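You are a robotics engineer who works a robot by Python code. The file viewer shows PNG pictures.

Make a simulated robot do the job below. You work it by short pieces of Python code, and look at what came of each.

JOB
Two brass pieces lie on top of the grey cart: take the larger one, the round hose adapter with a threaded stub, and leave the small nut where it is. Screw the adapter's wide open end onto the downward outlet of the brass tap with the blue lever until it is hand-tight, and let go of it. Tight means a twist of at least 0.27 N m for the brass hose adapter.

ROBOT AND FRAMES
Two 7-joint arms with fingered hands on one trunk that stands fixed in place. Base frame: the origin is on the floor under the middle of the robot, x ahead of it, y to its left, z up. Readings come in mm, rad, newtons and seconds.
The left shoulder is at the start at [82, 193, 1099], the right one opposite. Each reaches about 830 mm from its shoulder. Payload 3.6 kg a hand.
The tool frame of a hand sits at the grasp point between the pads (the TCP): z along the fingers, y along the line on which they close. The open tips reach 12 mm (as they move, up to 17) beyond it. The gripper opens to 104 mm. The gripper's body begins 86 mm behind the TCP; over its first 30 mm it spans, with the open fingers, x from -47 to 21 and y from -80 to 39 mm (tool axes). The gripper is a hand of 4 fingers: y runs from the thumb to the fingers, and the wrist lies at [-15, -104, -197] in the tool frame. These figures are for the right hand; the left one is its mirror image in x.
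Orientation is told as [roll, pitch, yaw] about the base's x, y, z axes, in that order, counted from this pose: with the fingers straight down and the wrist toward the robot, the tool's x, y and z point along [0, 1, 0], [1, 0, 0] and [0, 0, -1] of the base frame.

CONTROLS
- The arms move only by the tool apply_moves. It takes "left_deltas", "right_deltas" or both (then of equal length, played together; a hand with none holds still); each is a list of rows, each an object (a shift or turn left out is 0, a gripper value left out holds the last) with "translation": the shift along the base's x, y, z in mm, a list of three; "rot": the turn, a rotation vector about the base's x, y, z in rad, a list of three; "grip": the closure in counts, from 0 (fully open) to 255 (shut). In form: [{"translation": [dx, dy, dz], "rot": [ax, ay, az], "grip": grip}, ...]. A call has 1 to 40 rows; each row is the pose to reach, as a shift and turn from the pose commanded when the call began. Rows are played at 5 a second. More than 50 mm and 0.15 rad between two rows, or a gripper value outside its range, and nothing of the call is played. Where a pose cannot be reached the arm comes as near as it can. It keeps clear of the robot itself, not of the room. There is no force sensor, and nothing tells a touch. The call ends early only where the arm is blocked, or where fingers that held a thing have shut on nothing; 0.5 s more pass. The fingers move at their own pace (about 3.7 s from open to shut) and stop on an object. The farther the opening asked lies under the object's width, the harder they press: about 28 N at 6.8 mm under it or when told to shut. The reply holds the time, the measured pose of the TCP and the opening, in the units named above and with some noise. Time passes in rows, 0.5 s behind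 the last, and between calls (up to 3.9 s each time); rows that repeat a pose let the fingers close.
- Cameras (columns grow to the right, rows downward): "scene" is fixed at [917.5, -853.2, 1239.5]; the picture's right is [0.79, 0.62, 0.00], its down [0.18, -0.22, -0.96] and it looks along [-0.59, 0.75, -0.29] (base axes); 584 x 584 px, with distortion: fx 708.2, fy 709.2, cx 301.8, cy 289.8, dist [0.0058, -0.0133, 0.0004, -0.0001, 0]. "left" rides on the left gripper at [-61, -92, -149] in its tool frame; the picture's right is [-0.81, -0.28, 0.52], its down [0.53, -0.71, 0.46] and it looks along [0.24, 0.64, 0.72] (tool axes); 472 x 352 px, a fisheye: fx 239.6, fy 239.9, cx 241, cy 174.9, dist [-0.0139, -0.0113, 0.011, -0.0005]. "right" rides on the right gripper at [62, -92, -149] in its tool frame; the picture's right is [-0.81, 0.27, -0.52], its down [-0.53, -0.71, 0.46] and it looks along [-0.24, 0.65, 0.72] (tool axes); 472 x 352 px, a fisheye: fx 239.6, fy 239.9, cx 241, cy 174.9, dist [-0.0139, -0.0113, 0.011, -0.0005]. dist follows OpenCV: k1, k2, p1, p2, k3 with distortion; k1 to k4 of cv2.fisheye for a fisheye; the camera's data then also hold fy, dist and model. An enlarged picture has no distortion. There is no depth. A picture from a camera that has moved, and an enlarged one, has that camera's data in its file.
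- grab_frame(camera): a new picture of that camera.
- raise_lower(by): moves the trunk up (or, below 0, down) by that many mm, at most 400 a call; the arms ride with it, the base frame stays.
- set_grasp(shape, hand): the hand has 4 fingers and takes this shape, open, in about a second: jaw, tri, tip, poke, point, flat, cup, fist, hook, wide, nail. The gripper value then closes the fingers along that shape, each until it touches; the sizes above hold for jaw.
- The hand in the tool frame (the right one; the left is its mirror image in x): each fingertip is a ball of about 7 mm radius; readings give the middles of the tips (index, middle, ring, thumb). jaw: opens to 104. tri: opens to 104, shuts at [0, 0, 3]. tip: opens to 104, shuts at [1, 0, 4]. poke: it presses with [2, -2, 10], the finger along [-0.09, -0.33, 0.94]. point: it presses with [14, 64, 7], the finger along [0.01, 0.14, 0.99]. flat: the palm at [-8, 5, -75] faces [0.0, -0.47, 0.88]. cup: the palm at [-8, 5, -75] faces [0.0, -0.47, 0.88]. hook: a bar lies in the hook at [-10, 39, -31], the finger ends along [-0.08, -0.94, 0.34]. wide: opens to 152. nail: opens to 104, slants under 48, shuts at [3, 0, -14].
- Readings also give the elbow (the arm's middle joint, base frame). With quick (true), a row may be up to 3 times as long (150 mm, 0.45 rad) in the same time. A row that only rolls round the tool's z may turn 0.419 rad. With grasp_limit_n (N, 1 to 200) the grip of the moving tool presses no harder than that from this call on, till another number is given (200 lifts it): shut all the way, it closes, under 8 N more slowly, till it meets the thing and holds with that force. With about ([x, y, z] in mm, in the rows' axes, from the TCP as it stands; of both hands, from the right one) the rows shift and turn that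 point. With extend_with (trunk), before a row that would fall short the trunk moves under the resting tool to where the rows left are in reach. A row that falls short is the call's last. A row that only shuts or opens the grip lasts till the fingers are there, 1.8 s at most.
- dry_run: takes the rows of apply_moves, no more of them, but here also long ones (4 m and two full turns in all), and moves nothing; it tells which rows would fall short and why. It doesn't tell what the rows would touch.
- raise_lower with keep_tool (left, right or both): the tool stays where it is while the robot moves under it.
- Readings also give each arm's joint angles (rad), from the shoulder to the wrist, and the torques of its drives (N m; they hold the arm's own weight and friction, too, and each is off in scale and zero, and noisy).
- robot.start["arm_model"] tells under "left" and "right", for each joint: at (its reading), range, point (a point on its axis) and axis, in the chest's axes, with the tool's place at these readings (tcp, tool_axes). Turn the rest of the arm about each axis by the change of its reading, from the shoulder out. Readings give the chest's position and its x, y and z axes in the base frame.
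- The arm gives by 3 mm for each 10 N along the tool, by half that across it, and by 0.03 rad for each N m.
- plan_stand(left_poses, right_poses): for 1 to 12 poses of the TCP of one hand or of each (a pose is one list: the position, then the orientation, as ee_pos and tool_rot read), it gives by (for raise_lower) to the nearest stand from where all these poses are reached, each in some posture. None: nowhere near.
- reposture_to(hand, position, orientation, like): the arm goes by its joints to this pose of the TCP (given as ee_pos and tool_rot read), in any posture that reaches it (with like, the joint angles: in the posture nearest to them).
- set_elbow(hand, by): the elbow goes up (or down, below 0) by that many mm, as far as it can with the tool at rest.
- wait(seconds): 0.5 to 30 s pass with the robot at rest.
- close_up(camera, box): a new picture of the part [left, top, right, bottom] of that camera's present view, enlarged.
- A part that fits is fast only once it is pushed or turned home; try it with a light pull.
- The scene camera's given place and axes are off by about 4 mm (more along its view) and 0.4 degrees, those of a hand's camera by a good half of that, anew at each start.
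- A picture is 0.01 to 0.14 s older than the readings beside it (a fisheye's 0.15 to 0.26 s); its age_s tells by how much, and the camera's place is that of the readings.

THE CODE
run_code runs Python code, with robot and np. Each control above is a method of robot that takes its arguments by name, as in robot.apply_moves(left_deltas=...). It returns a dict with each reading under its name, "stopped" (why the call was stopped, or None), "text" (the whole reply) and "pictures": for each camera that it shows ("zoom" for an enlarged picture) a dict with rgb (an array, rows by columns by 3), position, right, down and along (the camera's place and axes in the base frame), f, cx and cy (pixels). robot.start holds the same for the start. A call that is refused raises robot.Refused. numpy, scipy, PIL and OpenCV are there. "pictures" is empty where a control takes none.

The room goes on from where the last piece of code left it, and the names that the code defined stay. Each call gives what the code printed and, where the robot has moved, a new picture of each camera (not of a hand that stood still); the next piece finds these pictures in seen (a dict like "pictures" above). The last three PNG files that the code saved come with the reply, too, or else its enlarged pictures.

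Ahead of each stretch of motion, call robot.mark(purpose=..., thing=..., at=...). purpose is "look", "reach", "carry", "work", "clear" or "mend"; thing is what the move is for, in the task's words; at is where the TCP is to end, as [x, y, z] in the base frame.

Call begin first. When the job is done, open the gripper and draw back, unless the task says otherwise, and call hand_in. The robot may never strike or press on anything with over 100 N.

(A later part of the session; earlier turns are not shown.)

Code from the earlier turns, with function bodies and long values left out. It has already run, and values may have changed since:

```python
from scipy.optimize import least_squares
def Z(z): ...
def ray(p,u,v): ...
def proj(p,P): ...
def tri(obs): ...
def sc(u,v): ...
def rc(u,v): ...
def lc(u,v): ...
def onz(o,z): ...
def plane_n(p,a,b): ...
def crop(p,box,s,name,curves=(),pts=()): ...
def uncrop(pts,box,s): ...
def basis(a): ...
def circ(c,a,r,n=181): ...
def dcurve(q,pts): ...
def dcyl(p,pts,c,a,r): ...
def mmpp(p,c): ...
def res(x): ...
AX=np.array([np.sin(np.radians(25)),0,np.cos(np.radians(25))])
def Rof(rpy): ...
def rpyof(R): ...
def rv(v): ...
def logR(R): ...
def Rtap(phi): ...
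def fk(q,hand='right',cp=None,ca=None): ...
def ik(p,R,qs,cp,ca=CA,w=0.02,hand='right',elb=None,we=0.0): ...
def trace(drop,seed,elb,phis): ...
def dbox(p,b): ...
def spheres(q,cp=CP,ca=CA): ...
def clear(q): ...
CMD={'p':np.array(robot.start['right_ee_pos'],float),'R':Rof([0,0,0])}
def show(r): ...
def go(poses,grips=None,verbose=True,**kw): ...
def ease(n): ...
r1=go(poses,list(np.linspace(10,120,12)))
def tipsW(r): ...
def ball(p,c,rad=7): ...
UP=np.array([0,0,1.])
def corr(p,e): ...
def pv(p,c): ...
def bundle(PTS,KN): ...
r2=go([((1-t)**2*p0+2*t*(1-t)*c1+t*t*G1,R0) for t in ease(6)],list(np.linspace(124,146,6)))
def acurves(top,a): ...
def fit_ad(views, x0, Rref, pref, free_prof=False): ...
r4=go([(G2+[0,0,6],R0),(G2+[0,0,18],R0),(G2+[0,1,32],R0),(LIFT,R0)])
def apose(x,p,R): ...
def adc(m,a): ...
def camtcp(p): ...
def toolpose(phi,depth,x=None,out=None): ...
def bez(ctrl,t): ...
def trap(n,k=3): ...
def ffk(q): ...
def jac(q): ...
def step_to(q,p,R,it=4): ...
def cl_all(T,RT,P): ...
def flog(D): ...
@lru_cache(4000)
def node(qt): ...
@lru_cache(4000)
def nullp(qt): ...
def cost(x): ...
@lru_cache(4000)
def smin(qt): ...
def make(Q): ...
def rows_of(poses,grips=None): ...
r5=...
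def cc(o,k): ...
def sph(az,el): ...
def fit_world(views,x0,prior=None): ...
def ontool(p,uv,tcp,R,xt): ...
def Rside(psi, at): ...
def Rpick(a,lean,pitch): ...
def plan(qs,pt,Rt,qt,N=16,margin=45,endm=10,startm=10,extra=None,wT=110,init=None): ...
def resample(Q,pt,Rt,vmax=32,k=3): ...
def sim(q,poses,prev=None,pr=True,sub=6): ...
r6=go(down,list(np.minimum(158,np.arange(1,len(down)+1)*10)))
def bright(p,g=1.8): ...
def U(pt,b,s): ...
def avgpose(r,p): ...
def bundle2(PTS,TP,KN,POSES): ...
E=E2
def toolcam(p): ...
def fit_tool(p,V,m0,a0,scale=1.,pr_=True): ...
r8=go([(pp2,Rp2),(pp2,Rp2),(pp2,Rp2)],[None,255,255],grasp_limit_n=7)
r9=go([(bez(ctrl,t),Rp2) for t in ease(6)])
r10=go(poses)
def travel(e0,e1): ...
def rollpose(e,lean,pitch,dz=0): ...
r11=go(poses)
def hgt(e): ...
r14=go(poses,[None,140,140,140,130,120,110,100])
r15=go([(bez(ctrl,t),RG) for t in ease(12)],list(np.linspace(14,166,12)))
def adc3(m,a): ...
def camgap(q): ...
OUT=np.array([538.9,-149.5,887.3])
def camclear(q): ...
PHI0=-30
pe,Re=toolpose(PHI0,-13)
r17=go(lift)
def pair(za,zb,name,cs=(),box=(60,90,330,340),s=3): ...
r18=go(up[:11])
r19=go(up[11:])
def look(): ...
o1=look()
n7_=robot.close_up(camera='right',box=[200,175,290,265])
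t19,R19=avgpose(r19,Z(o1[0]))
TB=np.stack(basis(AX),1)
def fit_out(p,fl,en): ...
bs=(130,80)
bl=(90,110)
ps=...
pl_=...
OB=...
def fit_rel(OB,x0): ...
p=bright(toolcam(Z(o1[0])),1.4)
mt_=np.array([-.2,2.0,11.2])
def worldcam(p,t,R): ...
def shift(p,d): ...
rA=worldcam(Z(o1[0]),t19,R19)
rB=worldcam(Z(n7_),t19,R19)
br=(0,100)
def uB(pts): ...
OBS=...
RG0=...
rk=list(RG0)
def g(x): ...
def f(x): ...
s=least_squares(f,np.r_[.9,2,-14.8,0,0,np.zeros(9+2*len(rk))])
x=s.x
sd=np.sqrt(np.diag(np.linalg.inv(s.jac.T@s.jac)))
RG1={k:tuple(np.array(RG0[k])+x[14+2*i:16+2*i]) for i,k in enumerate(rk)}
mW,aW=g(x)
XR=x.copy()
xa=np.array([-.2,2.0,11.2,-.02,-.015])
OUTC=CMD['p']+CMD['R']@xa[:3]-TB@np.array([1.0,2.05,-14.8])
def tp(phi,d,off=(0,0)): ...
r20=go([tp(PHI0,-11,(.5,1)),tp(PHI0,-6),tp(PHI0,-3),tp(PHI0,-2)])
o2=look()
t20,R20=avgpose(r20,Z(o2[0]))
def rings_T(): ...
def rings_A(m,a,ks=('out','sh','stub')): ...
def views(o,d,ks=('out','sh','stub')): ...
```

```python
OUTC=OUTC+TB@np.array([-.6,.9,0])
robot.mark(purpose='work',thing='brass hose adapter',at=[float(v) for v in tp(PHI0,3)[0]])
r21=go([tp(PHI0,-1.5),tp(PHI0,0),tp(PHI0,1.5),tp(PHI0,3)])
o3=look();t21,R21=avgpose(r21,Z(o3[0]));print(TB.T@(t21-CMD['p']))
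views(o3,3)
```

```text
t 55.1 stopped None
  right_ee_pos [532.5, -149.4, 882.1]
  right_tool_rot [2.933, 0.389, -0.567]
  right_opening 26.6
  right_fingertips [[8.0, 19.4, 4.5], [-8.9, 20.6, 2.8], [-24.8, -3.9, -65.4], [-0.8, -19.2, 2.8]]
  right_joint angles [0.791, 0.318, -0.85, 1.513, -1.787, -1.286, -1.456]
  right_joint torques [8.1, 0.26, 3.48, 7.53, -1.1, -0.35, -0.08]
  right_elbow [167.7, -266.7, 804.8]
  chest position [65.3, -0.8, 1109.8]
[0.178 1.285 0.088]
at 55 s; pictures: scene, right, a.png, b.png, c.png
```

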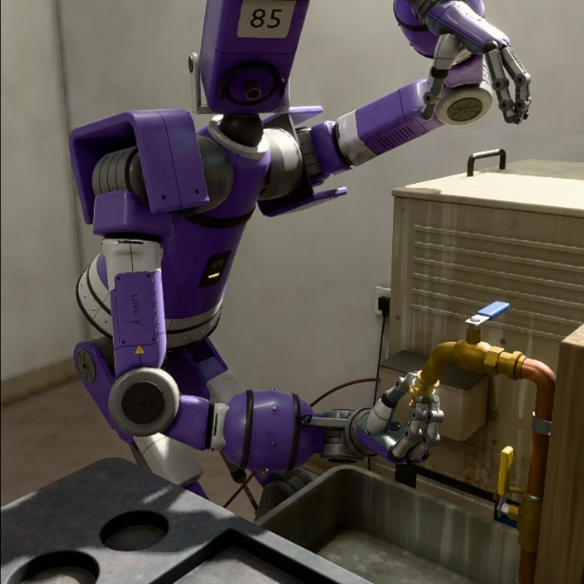

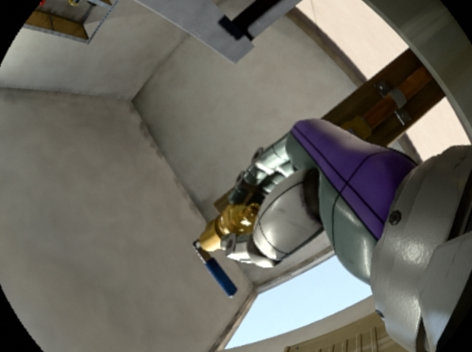

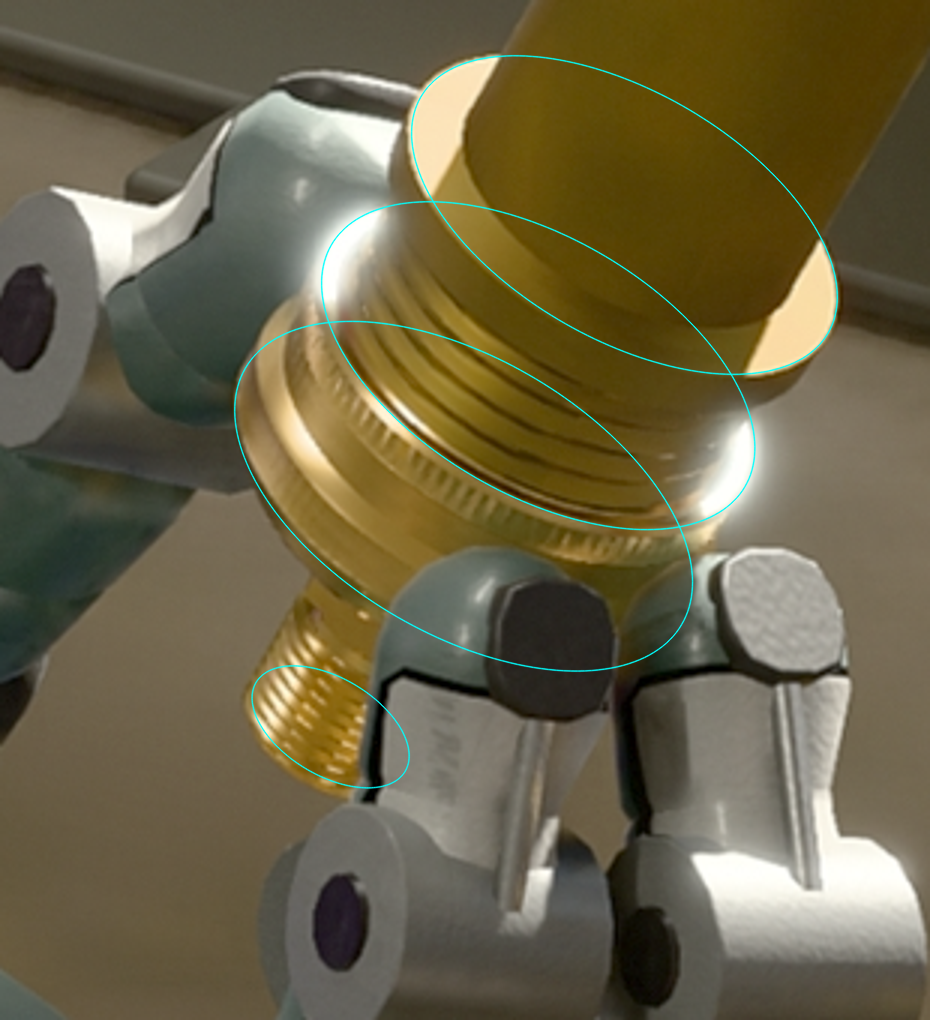

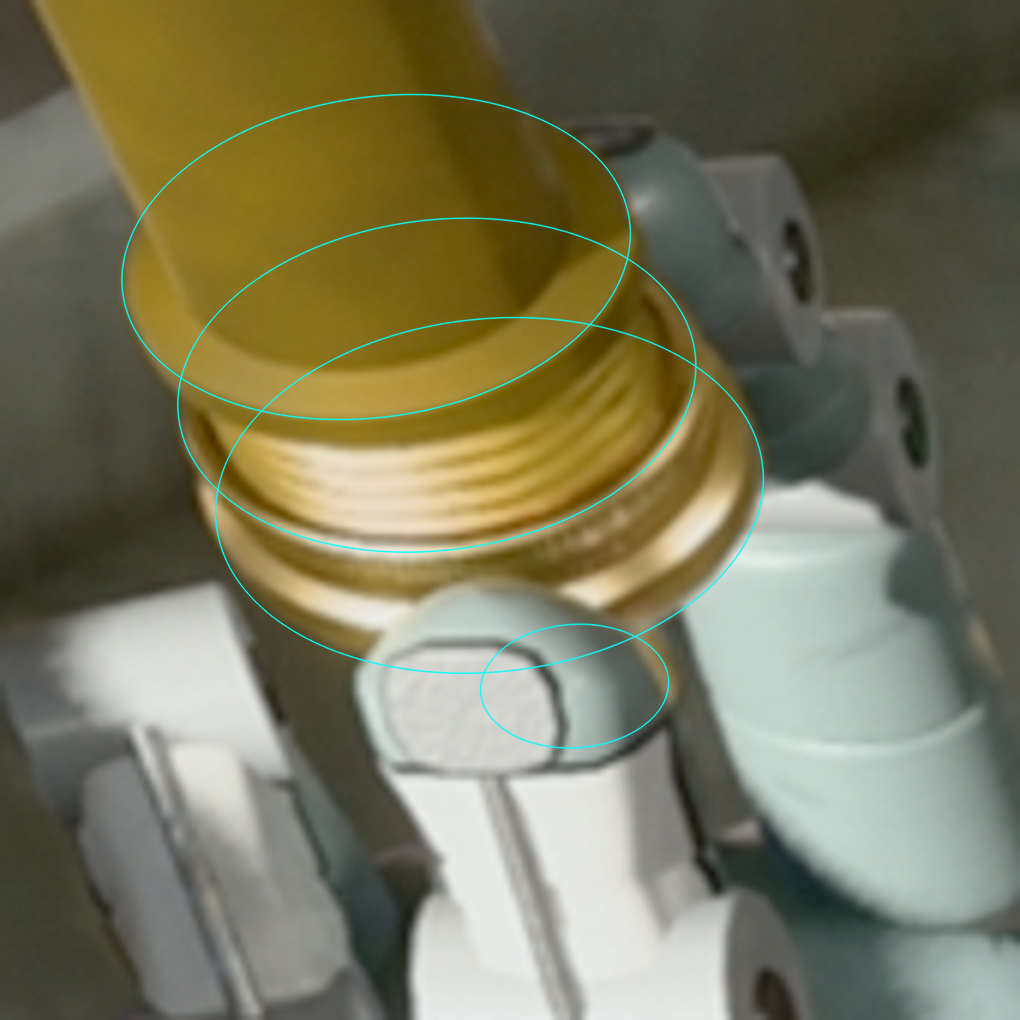

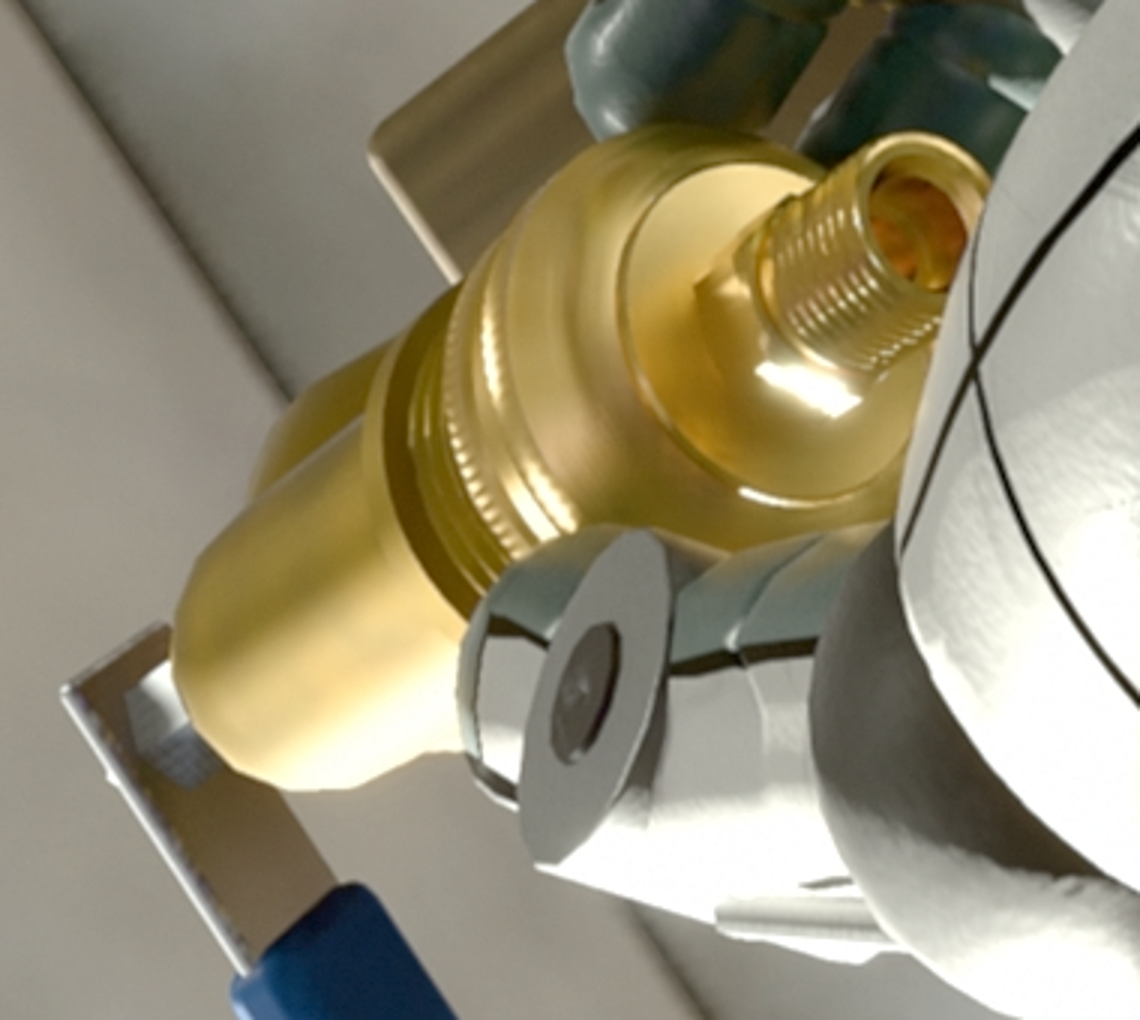

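```python
OUTC=OUTC+TB@np.array([.1,-.3,0])
r22=go([tp(PHI0,4.3),tp(PHI0,5.5)])
o4=look();t22,R22=avgpose(r22,Z(o4[0]));print(TB.T@(t22-CMD['p']))
views(o4,5.5)
```

```text
t 55.9 stopped None
  right_ee_pos [534.1, -149.5, 885.2]
  right_tool_rot [2.934, 0.389, -0.566]
  right_opening 26.3
  right_fingertips [[8.0, 19.4, 4.5], [-8.9, 20.6, 2.8], [-24.8, -3.9, -65.4], [-0.5, -19.2, 2.7]]
  right_joint angles [0.791, 0.319, -0.846, 1.524, -1.785, -1.281, -1.463]
  right_joint torques [7.88, 0.94, 3.35, 7.79, -1.23, -0.5, -0.09]
  right_elbow [166.8, -269.4, 808.4]
  chest position [65.4, -0.7, 1109.8]
[0.184 1.512 0.739]
at 56 s; pictures: scene, a.png, b.png, c.png
```

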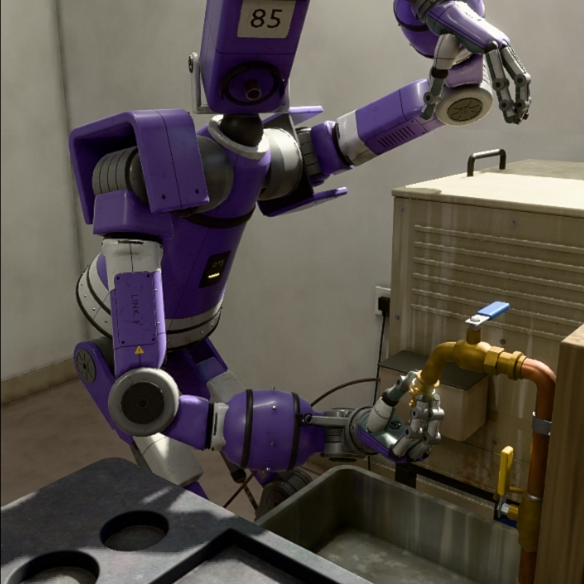

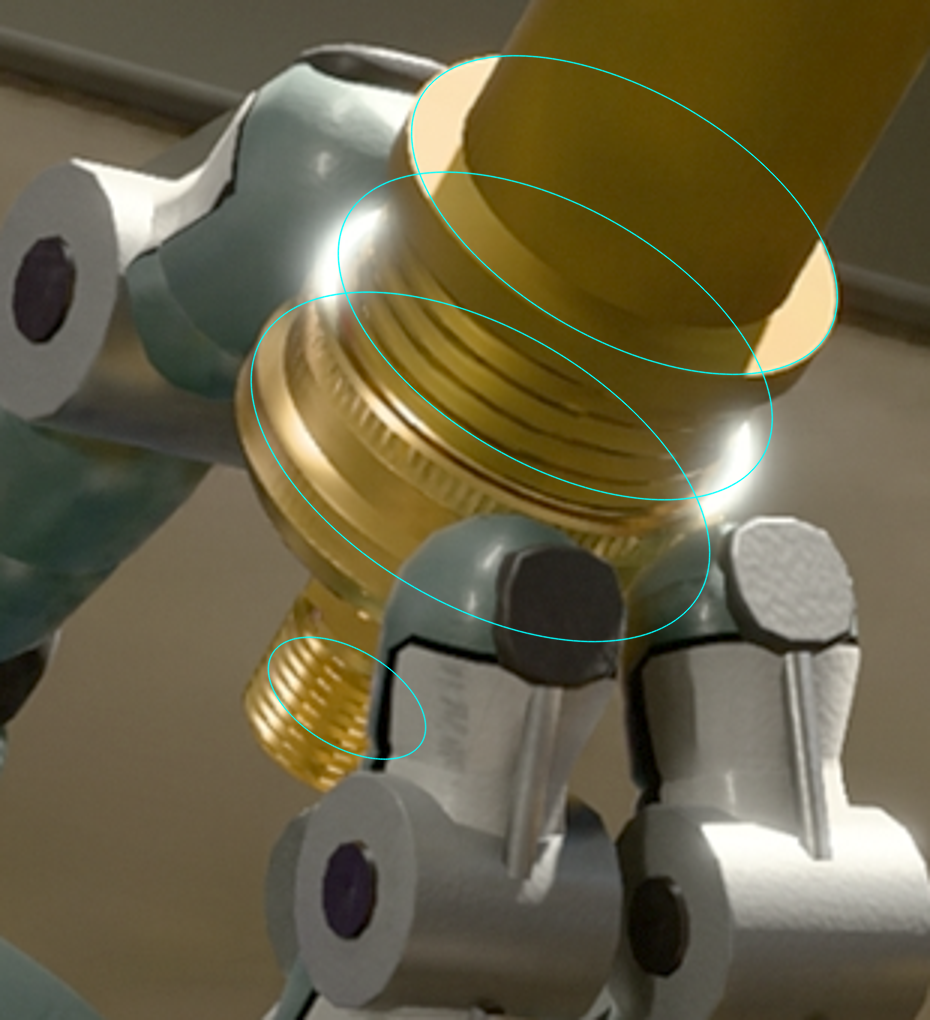

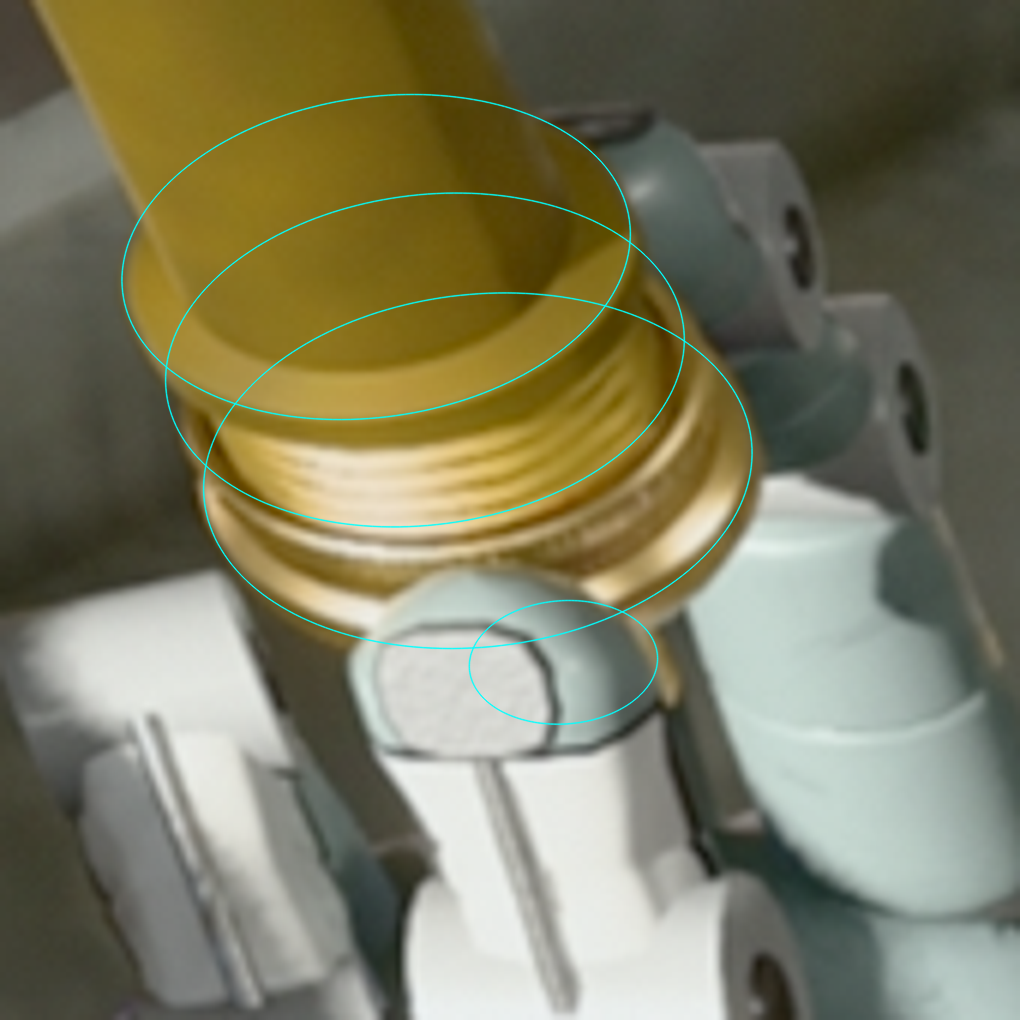

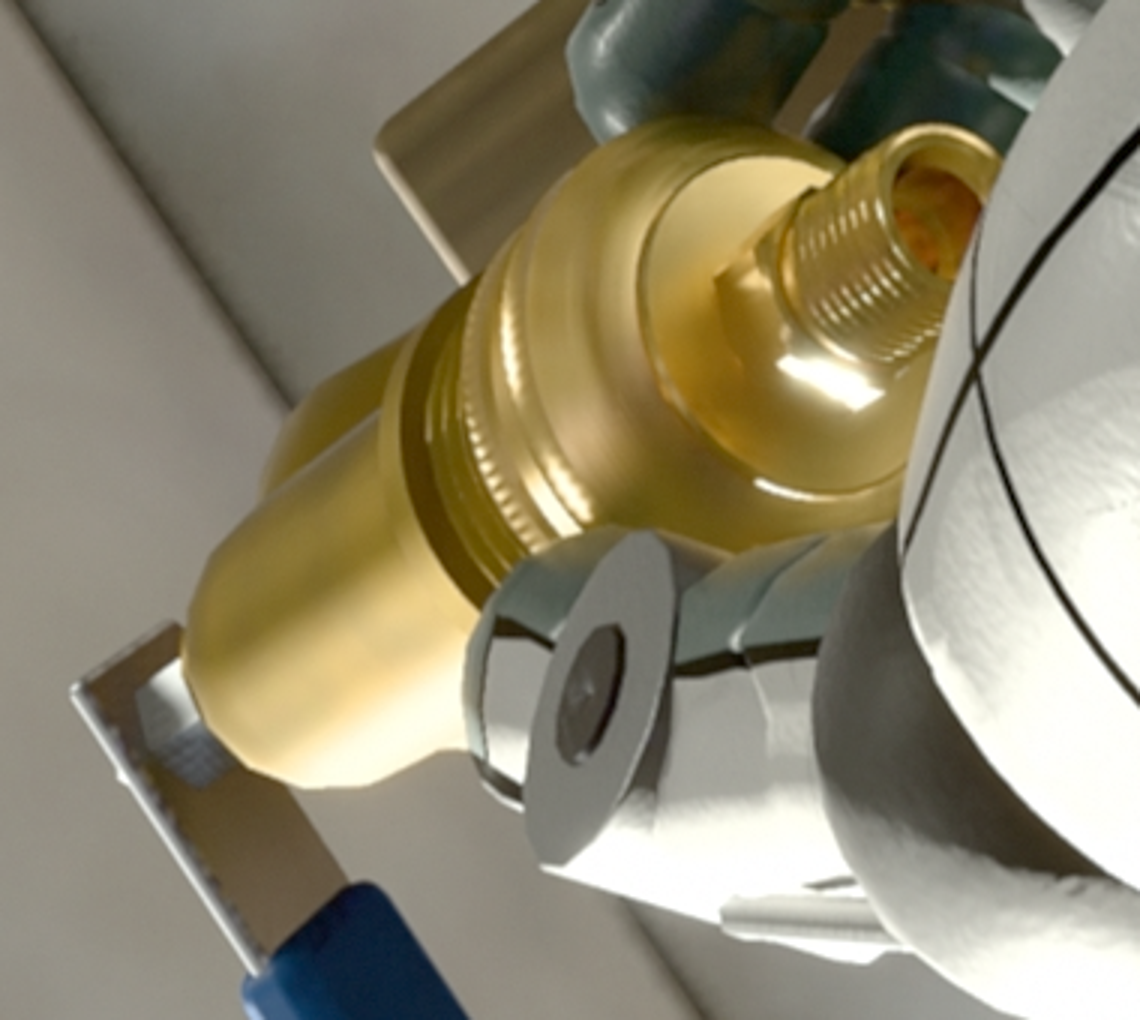

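```python
PHI1=105
st=[tp(PHI0+(PHI1-PHI0)*t,5.5+.8*t) for t in trap(18,2)]
sim(r22['right_joint angles'],st[::3]+st[-1:])
d=robot.dry_run(right_deltas=rows_of(st));print(d['text'][:200])
if 'every row' in d['text']:
    r23=go(st,[205]+[None]*17,grasp_limit_n=12)
    o5=look();t23,R23=avgpose(r23,Z(o5[0]));print(TB.T@(t23-CMD['p']),TB.T@logR(R23@CMD['R'].T))
    views(o5,3.9)
```

```text
[ 534. -150.  885.] 0 0.049 [ 0.79  0.34 -0.85  1.54 -1.78 -1.26 -1.43] 0.0 [ 166. -276.  809.] 0 tap -6.0
[ 534. -151.  885.] 1 0.393 [ 0.79  0.51 -0.92  1.67 -1.74 -1.1  -1.1 ] 0.0 [ 160. -324.  825.] 0 tap -5.0
[ 534. -152.  885.] 1 0.442 [ 0.86  0.68 -1.03  1.7  -1.84 -0.99 -0.58] 0.0 [ 169. -370.  855.] 0 tap -5.0
[ 535. -153.  885.] 1 0.442 [ 1.    0.78 -1.19  1.61 -2.07 -1.04  0.05] 0.0 [ 191. -394.  885.] 0 tap -7.0
[ 535. -153.  885.] 1 0.442 [ 1.15  0.78 -1.34  1.42 -2.3  -1.24  0.63] 0.0 [ 220. -392.  900.] 0 tap -1.0
[ 536. -153.  884.] 1 0.442 [ 1.26  0.67 -1.44  1.13 -2.43 -1.57  1.13] 0.0 [ 252. -363.  898.] 0 tap 1.0
[ 537. -153.  884.] 0 0.147 [ 1.28  0.61 -1.46  1.01 -2.45 -1.69  1.28] 0.0 [ 263. -347.  895.] 0 tap 0.0
every row is in reach
right fingertips at the last pose, as now bent (base frame): [[541.0, -132.0, 887.0], [525.0, -136.0, 893.0], [487.0, -165.0, 836.0], [541.0, -171.0, 885.0]]
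t 59.7 stopped None
  right_ee_pos [537.5, -152.5, 885.2]
  right_tool_rot [-2.697, -0.088, 1.818]
  right_opening 24.0
  right_fingertips [[8.8, 19.8, 4.1], [-9.1, 19.1, 3.0], [-24.8, -3.9, -65.4], [0.8, -17.5, 2.4]]
  right_joint angles [1.281, 0.614, -1.443, 1.018, -2.468, -1.681, 1.292]
  right_joint torques [9.65, 6.0, 4.98, 1.22, 0.79, -1.53, -0.03]
  right_elbow [265.4, -349.2, 893.7]
  chest position [65.4, -0.2, 1109.5]
[0.851 0.227 1.78 ] [-0.009  0.    -0.   ]
at 60 s; pictures: scene, right, a.png, b.png, c.png
```

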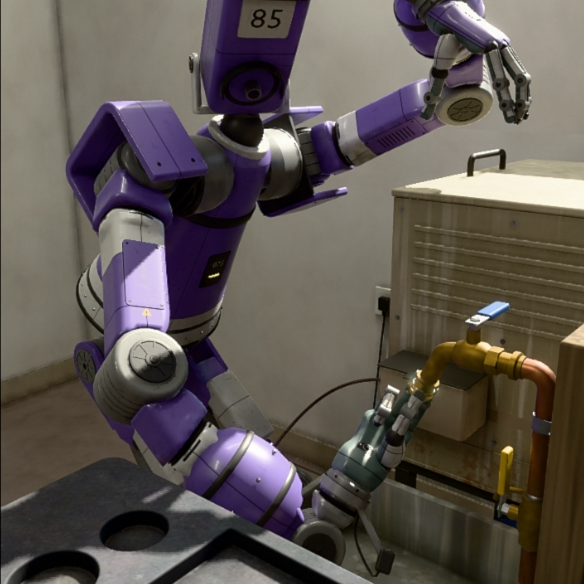

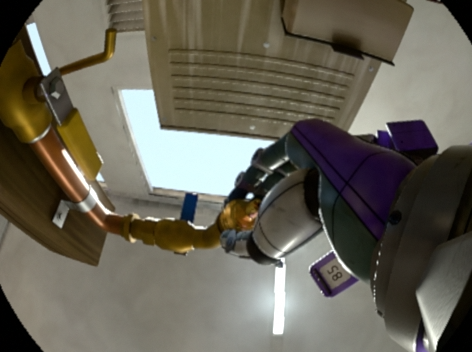

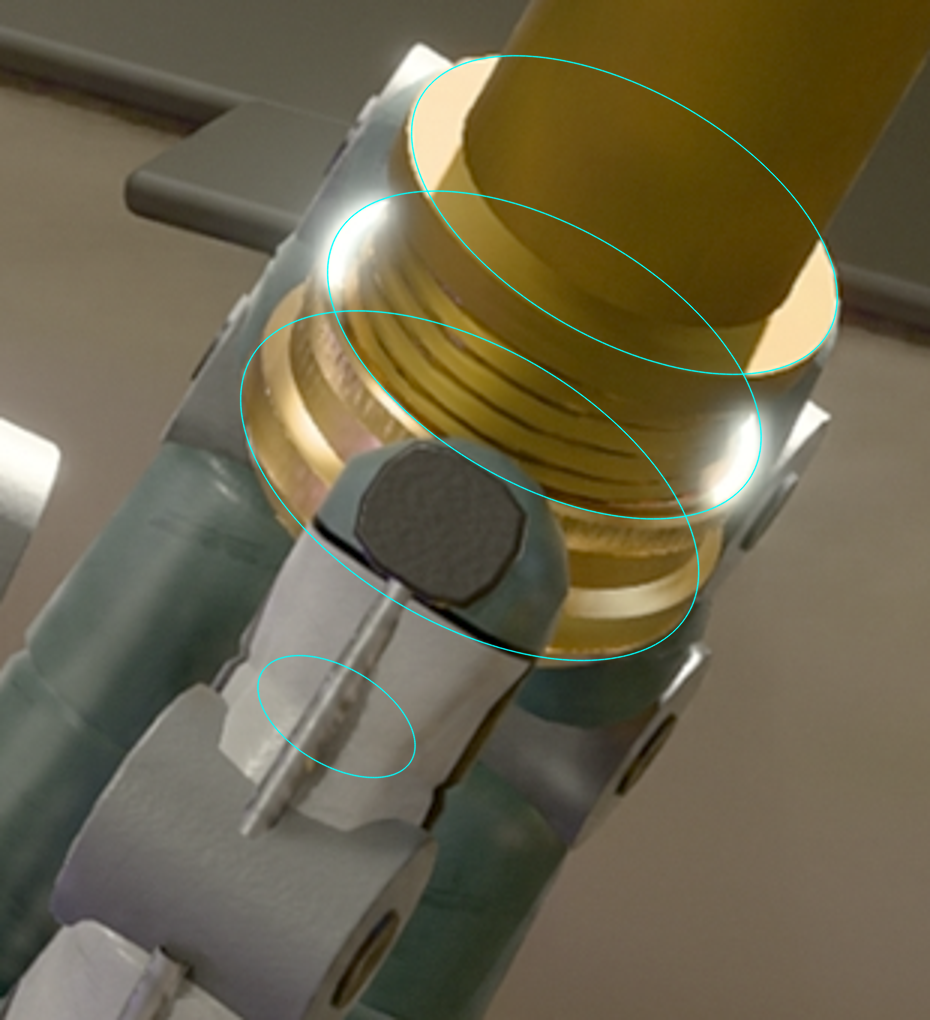

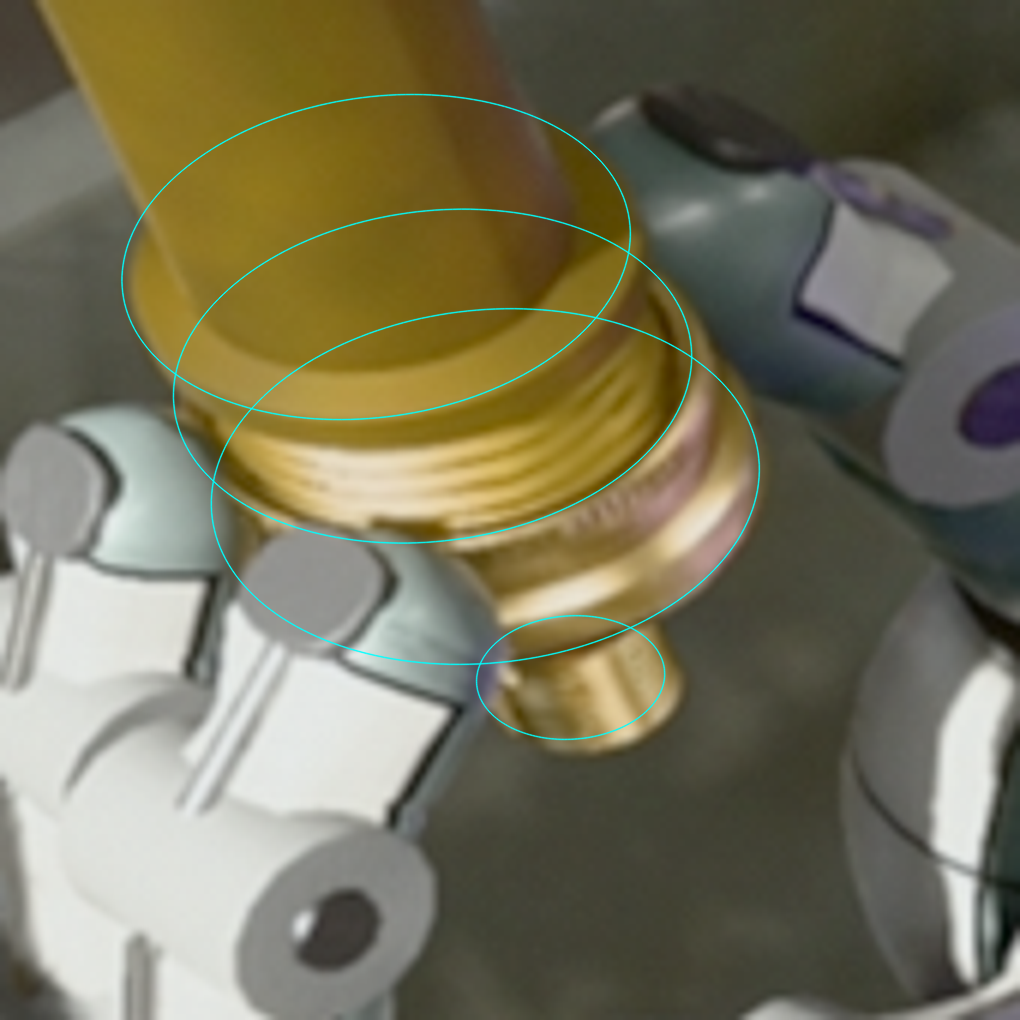

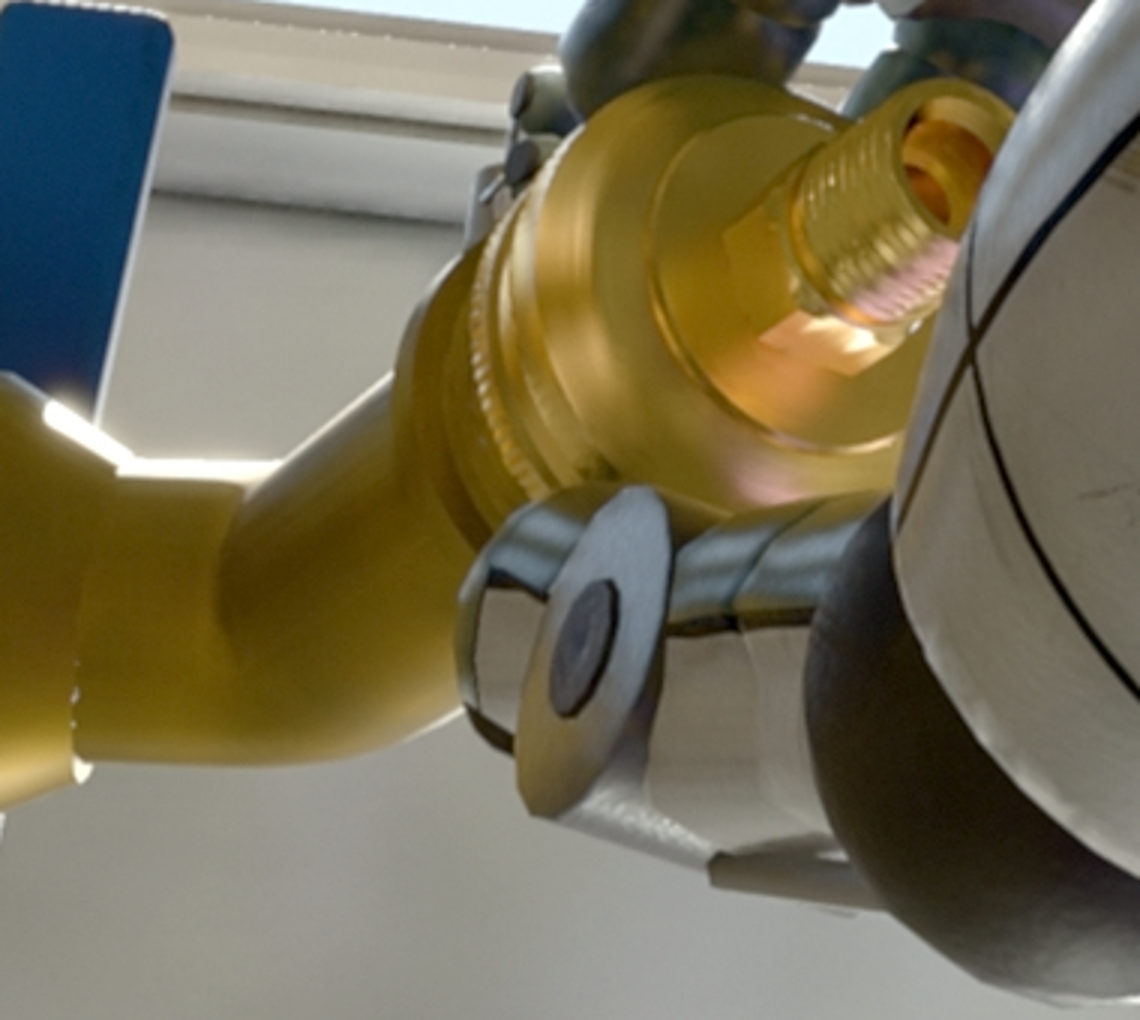

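```python
r24=go([tp(PHI1,5),tp(PHI1,3.8)])
o6=look();t24,R24=avgpose(r24,Z(o6[0]));print(TB.T@(t24-CMD['p']))
views(o6,3.9)
```

```text
t 60.4 stopped None
  right_ee_pos [537.5, -152.5, 883.7]
  right_tool_rot [-2.7, -0.091, 1.818]
  right_opening 23.9
  right_fingertips [[8.8, 19.8, 4.1], [-9.0, 18.5, 4.0], [-24.8, -3.9, -65.4], [0.8, -17.5, 2.4]]
  right_joint angles [1.279, 0.609, -1.442, 1.011, -2.466, -1.686, 1.288]
  right_joint torques [6.96, 6.46, 3.02, 1.41, -0.11, -1.03, -0.05]
  right_elbow [262.3, -344.6, 895.9]
  chest position [65.3, -0.3, 1109.6]
[ 0.466 -0.001  2.473]
at 60 s; pictures: scene, a.png, b.png, c.png
```

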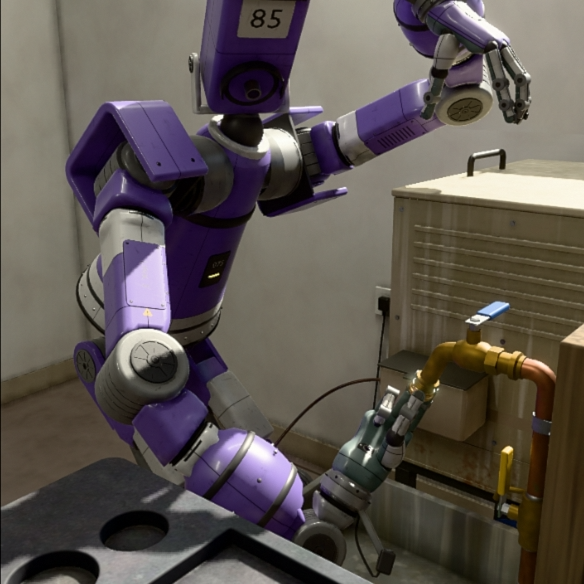

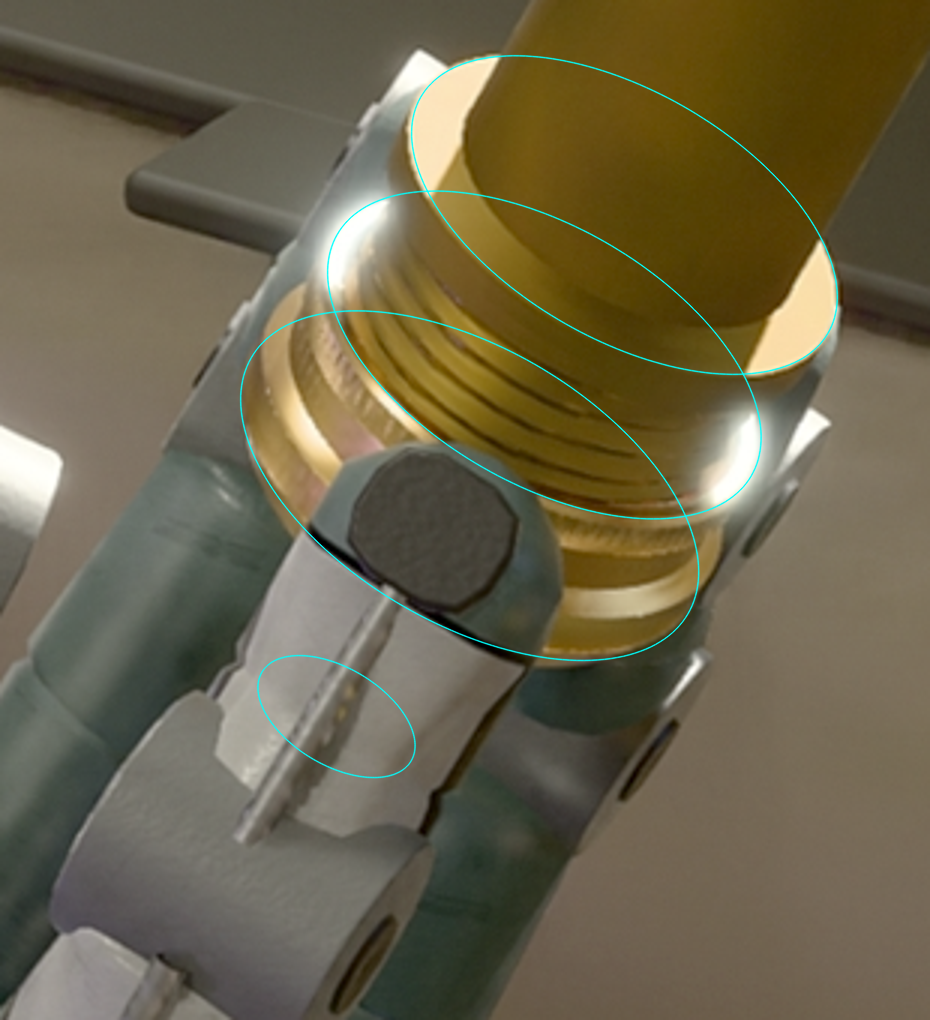

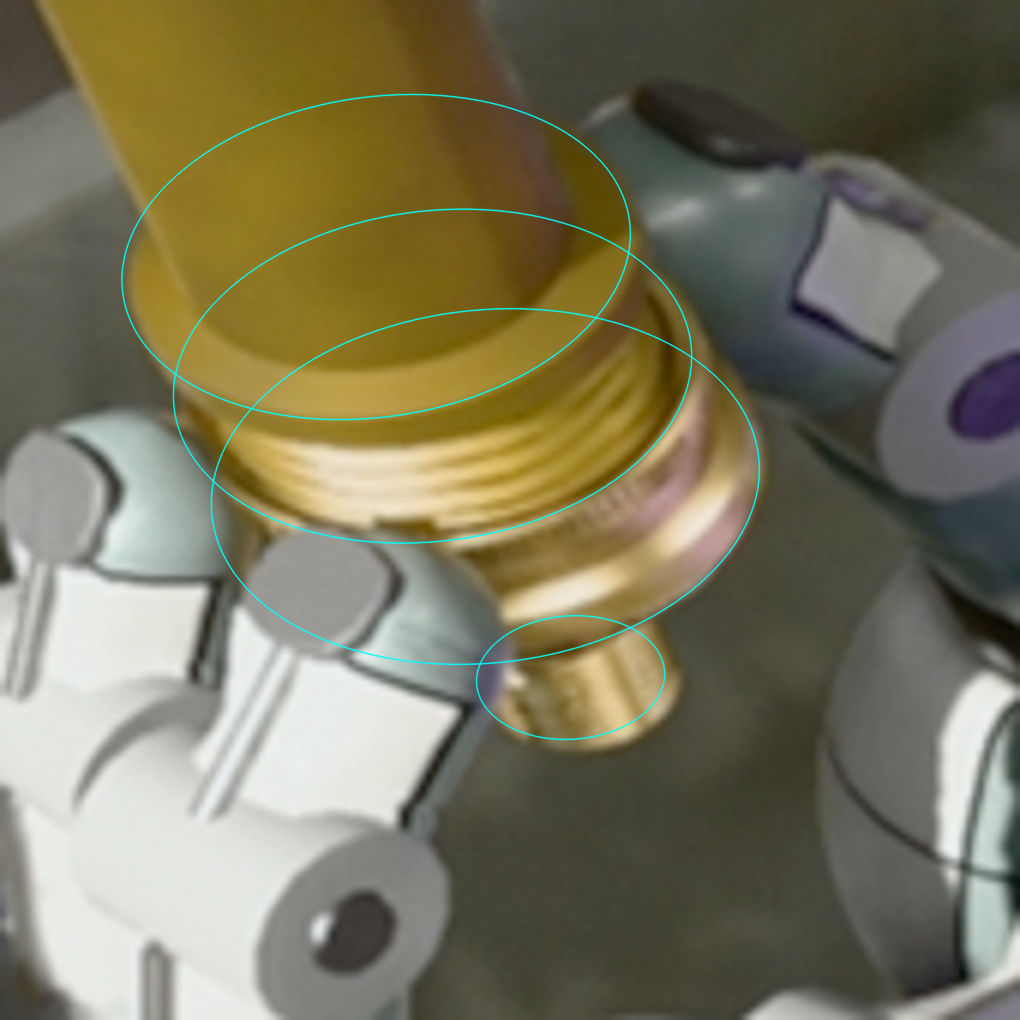

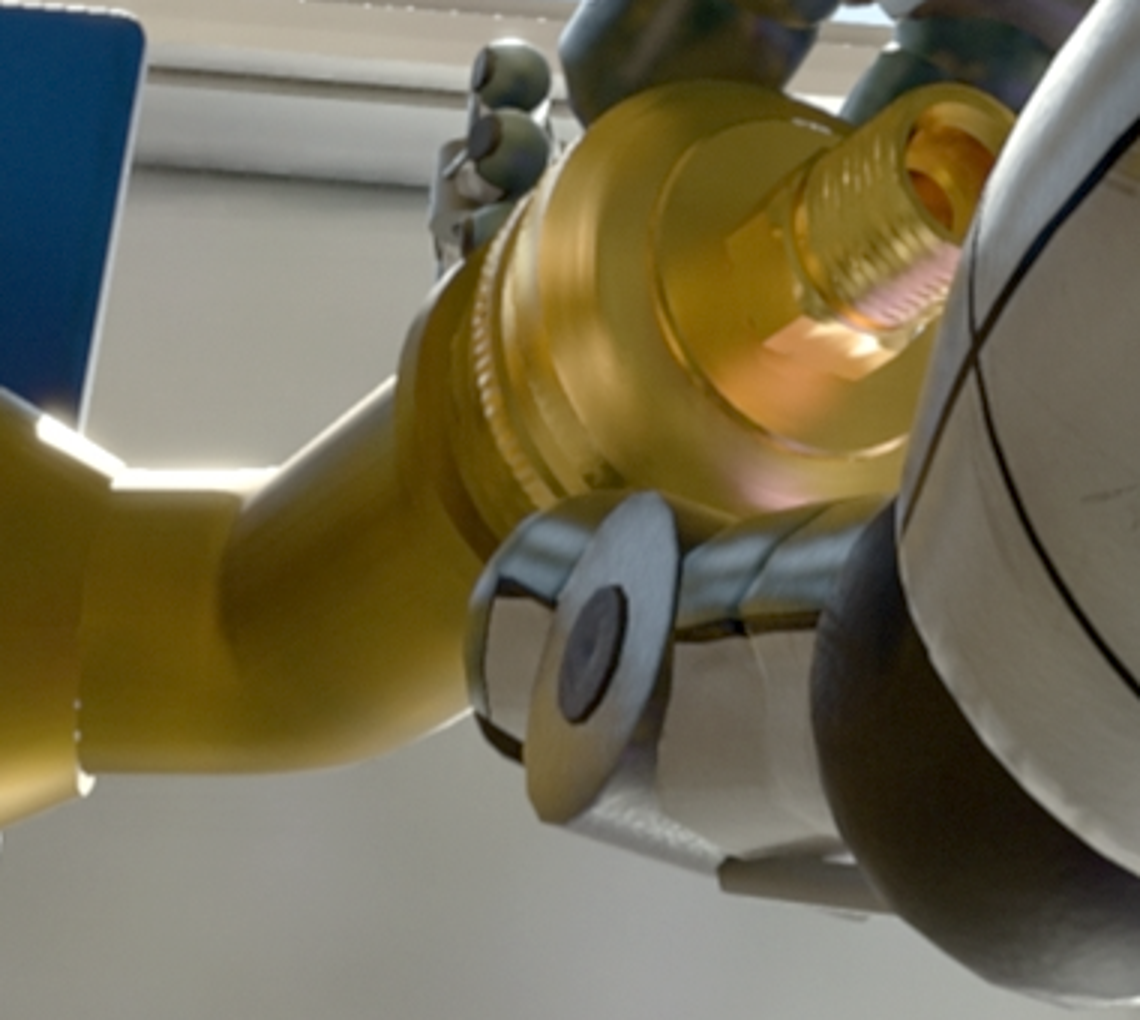

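```python
free=[robot.start,r1,r2,r4,r5,r6,r8,r9,r10,r11,r14,r15,r17,r18,r19,r20,r21]
def greg(r):
    q=np.array(r['right_joint angles']);T,R,P,A=ffk(q);g_=np.array([0,0,9.81]);rows=np.zeros((7,8))
    for j in range(7):
        t=lambda v: A[j]@np.cross(v,g_)
        for k in range(3): rows[j,k]=t(R[:,k])*.1
        rows[j,3]=t((P[5]-P[j])/1000)
        if j<=4: rows[j,4]=t((P[4]-P[j])/1000)
        if j<=3: rows[j,5]=t((P[3]-P[j])/1000)
        if j<=2: rows[j,6]=t((P[2]-P[j])/1000)
        if j<=5: rows[j,7]=t(A[5])*.1
    return rows
Gs=np.array([greg(r) for r in free]);Ts_=np.array([r['right_joint torques'] for r in free]);wj=1/np.array([.8,.8,.4,.4,.1,.1,.04])
def fm(x): return np.r_[(((Gs@x[:8])*(1+x[15:22])+x[8:15]-Ts_)*wj).ravel(),x[15:22]/.06,x[8:15]*wj]
s=least_squares(fm,np.zeros(22));GX=s.x;print(GX,np.std((Gs@GX[:8])*(1+GX[15:22])+GX[8:15]-Ts_,0))
def wrench(r,name=''):
    res_=(np.array(r['right_joint torques'])-GX[8:15])/(1+GX[15:22])-greg(r)@GX[:8]
    J=jac(np.array(r['right_joint angles']))[0];M=J.T@np.block([[TB,np.zeros((3,3))],[np.zeros((3,3)),TB]])
    Aw=np.vstack([M*wj[:,None],np.diag([.1,.1,.1,8,8,1.5])]);x=np.linalg.lstsq(Aw,np.r_[res_*wj,np.zeros(6)],rcond=None)[0]
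    print(name,'resid',res_.round(2),'force on tap',x[:3].round(1),'twist',x[5].round(3));return x
for nm in ('r20','r21','r22','r23','r24','r7','r12','r16'): wrench(globals()[nm],nm)
```

```text
[ 0.054  0.81   1.008  1.948  2.435 -4.522 16.604 -0.039 -1.13   0.301  0.003 -0.274 -0.045 -0.029  0.01  -0.132  0.09  -0.002  0.01   0.027 -0.021  0.002] [0.443 0.39  0.243 0.265 0.095 0.087 0.032]
r20 resid [ 0.19  0.3  -0.1   0.15  0.01  0.01 -0.02] force on tap [0.  0.  0.2] twist -0.012
r21 resid [ 0.92 -0.26  0.49  0.5   0.03  0.01 -0.04] force on tap [ 0.8 -0.4  1.9] twist -0.041
r22 resid [ 0.65  0.36  0.35  0.73 -0.1  -0.15 -0.05] force on tap [-0.3 -0.4  1.5] twist -0.057
r23 resid [-1.26  0.72  0.28 -0.97  0.4  -0.8  -0.03] force on tap [-1.6 -4.5 -1.8] twist 0.139
r24 resid [-4.36  1.17 -1.65 -0.78 -0.47 -0.29 -0.05] force on tap [-1.9 -2.6 -7.3] twist -0.015
r7 resid [-1.74 -0.77 -0.5  -1.87 -0.07 -0.6  -0.1 ] force on tap [ 5.6  1.9 -5.3] twist 0.082
r12 resid [-2.47  0.91 -0.22 -2.03 -0.14 -0.51 -0.01] force on tap [ 3.2 -0.5 -4.7] twist -0.083
r16 resid [-1.88  0.14 -0.38 -1.33 -0.14 -0.49 -0.  ] force on tap [ 1.2 -0.2 -3.2] twist -0.175
at 60 s; pictures: none, as the robot has not moved
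```

```python
pA=tp(PHI0,0)[0]+tp(PHI0,0)[1]@np.array([0,2.1,3.]);xa=np.array([0,1.5,11.2,0,0])
def tq(phi,d):
    u=(phi+30)/135;R=Rtap(phi)
    c=pA+AX*8.2+TB@(np.array([0,0,0])*(1-u)+np.array([.3,1.4,-1.0])*u)
    return c+AX*d-R@xa[:3],R
PITCH=2.2;DEPTH=3.9
def cycle(f0,f1,fstart,grip=205,limit=12,n=13,back=10):
    global DEPTH
    p0,Rs=CMD['p'].copy(),CMD['R'].copy();pr_,Rr=tq(fstart,DEPTH);dp=p0-pr_;dw=logR(Rs@Rr.T)
    poses=[(p0,Rs)];gr=[152]
    if np.linalg.norm(dw)>.004: poses+=[tq(fstart-3,DEPTH)];gr+=[152];fstart-=3
    for t in trap(back,2): poses.append(tq(fstart+(f0-fstart)*t,DEPTH));gr.append(152)
    gr[-1]=168;poses.append(poses[-1]);gr.append(grip)
    for t in trap(n,2): poses.append(tq(f0+(f1-f0)*t,DEPTH+PITCH*(f1-f0)*t/360));gr.append(grip)
    d=robot.dry_run(right_deltas=rows_of(poses,gr))
    if 'every row' not in d['text']: print(d['text']);return None
    robot.mark(purpose='work',thing='brass hose adapter',at=[float(v) for v in poses[-1][0]])
    r=go(poses,gr,grasp_limit_n=limit);DEPTH+=PITCH*(f1-f0)/360;wrench(r);return r
r25=cycle(-30,105,105)
o7=look();t_,R_=avgpose(r25,Z(o7[0]));print(TB.T@(t_-CMD['p']),TB.T@logR(R_@CMD['R'].T),DEPTH)
views(o7,DEPTH)
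```

```text
t 67.8 stopped None
  right_ee_pos [536.5, -151.0, 882.6]
  right_tool_rot [-2.716, -0.106, 1.812]
  right_opening 24.6
  right_fingertips [[8.7, 17.9, 4.1], [-8.6, 19.0, 3.1], [-25.4, -4.3, -65.4], [2.2, -19.8, 3.1]]
  right_joint angles [1.269, 0.583, -1.426, 0.983, -2.471, -1.707, 1.283]
  right_joint torques [9.17, 4.4, 3.55, 2.19, -0.26, -1.4, 0.01]
  right_elbow [264.6, -342.5, 890.5]
  chest position [65.5, -0.7, 1109.9]
 resid [-1.85 -0.55 -0.98 -0.06 -0.61 -0.69  0.01] force on tap [-3.4 -0.8 -3.6] twist 0.137
[0.17  0.684 0.991] [-0.004  0.001  0.002] 4.725
at 68 s; pictures: scene, a.png, b.png, c.png
```

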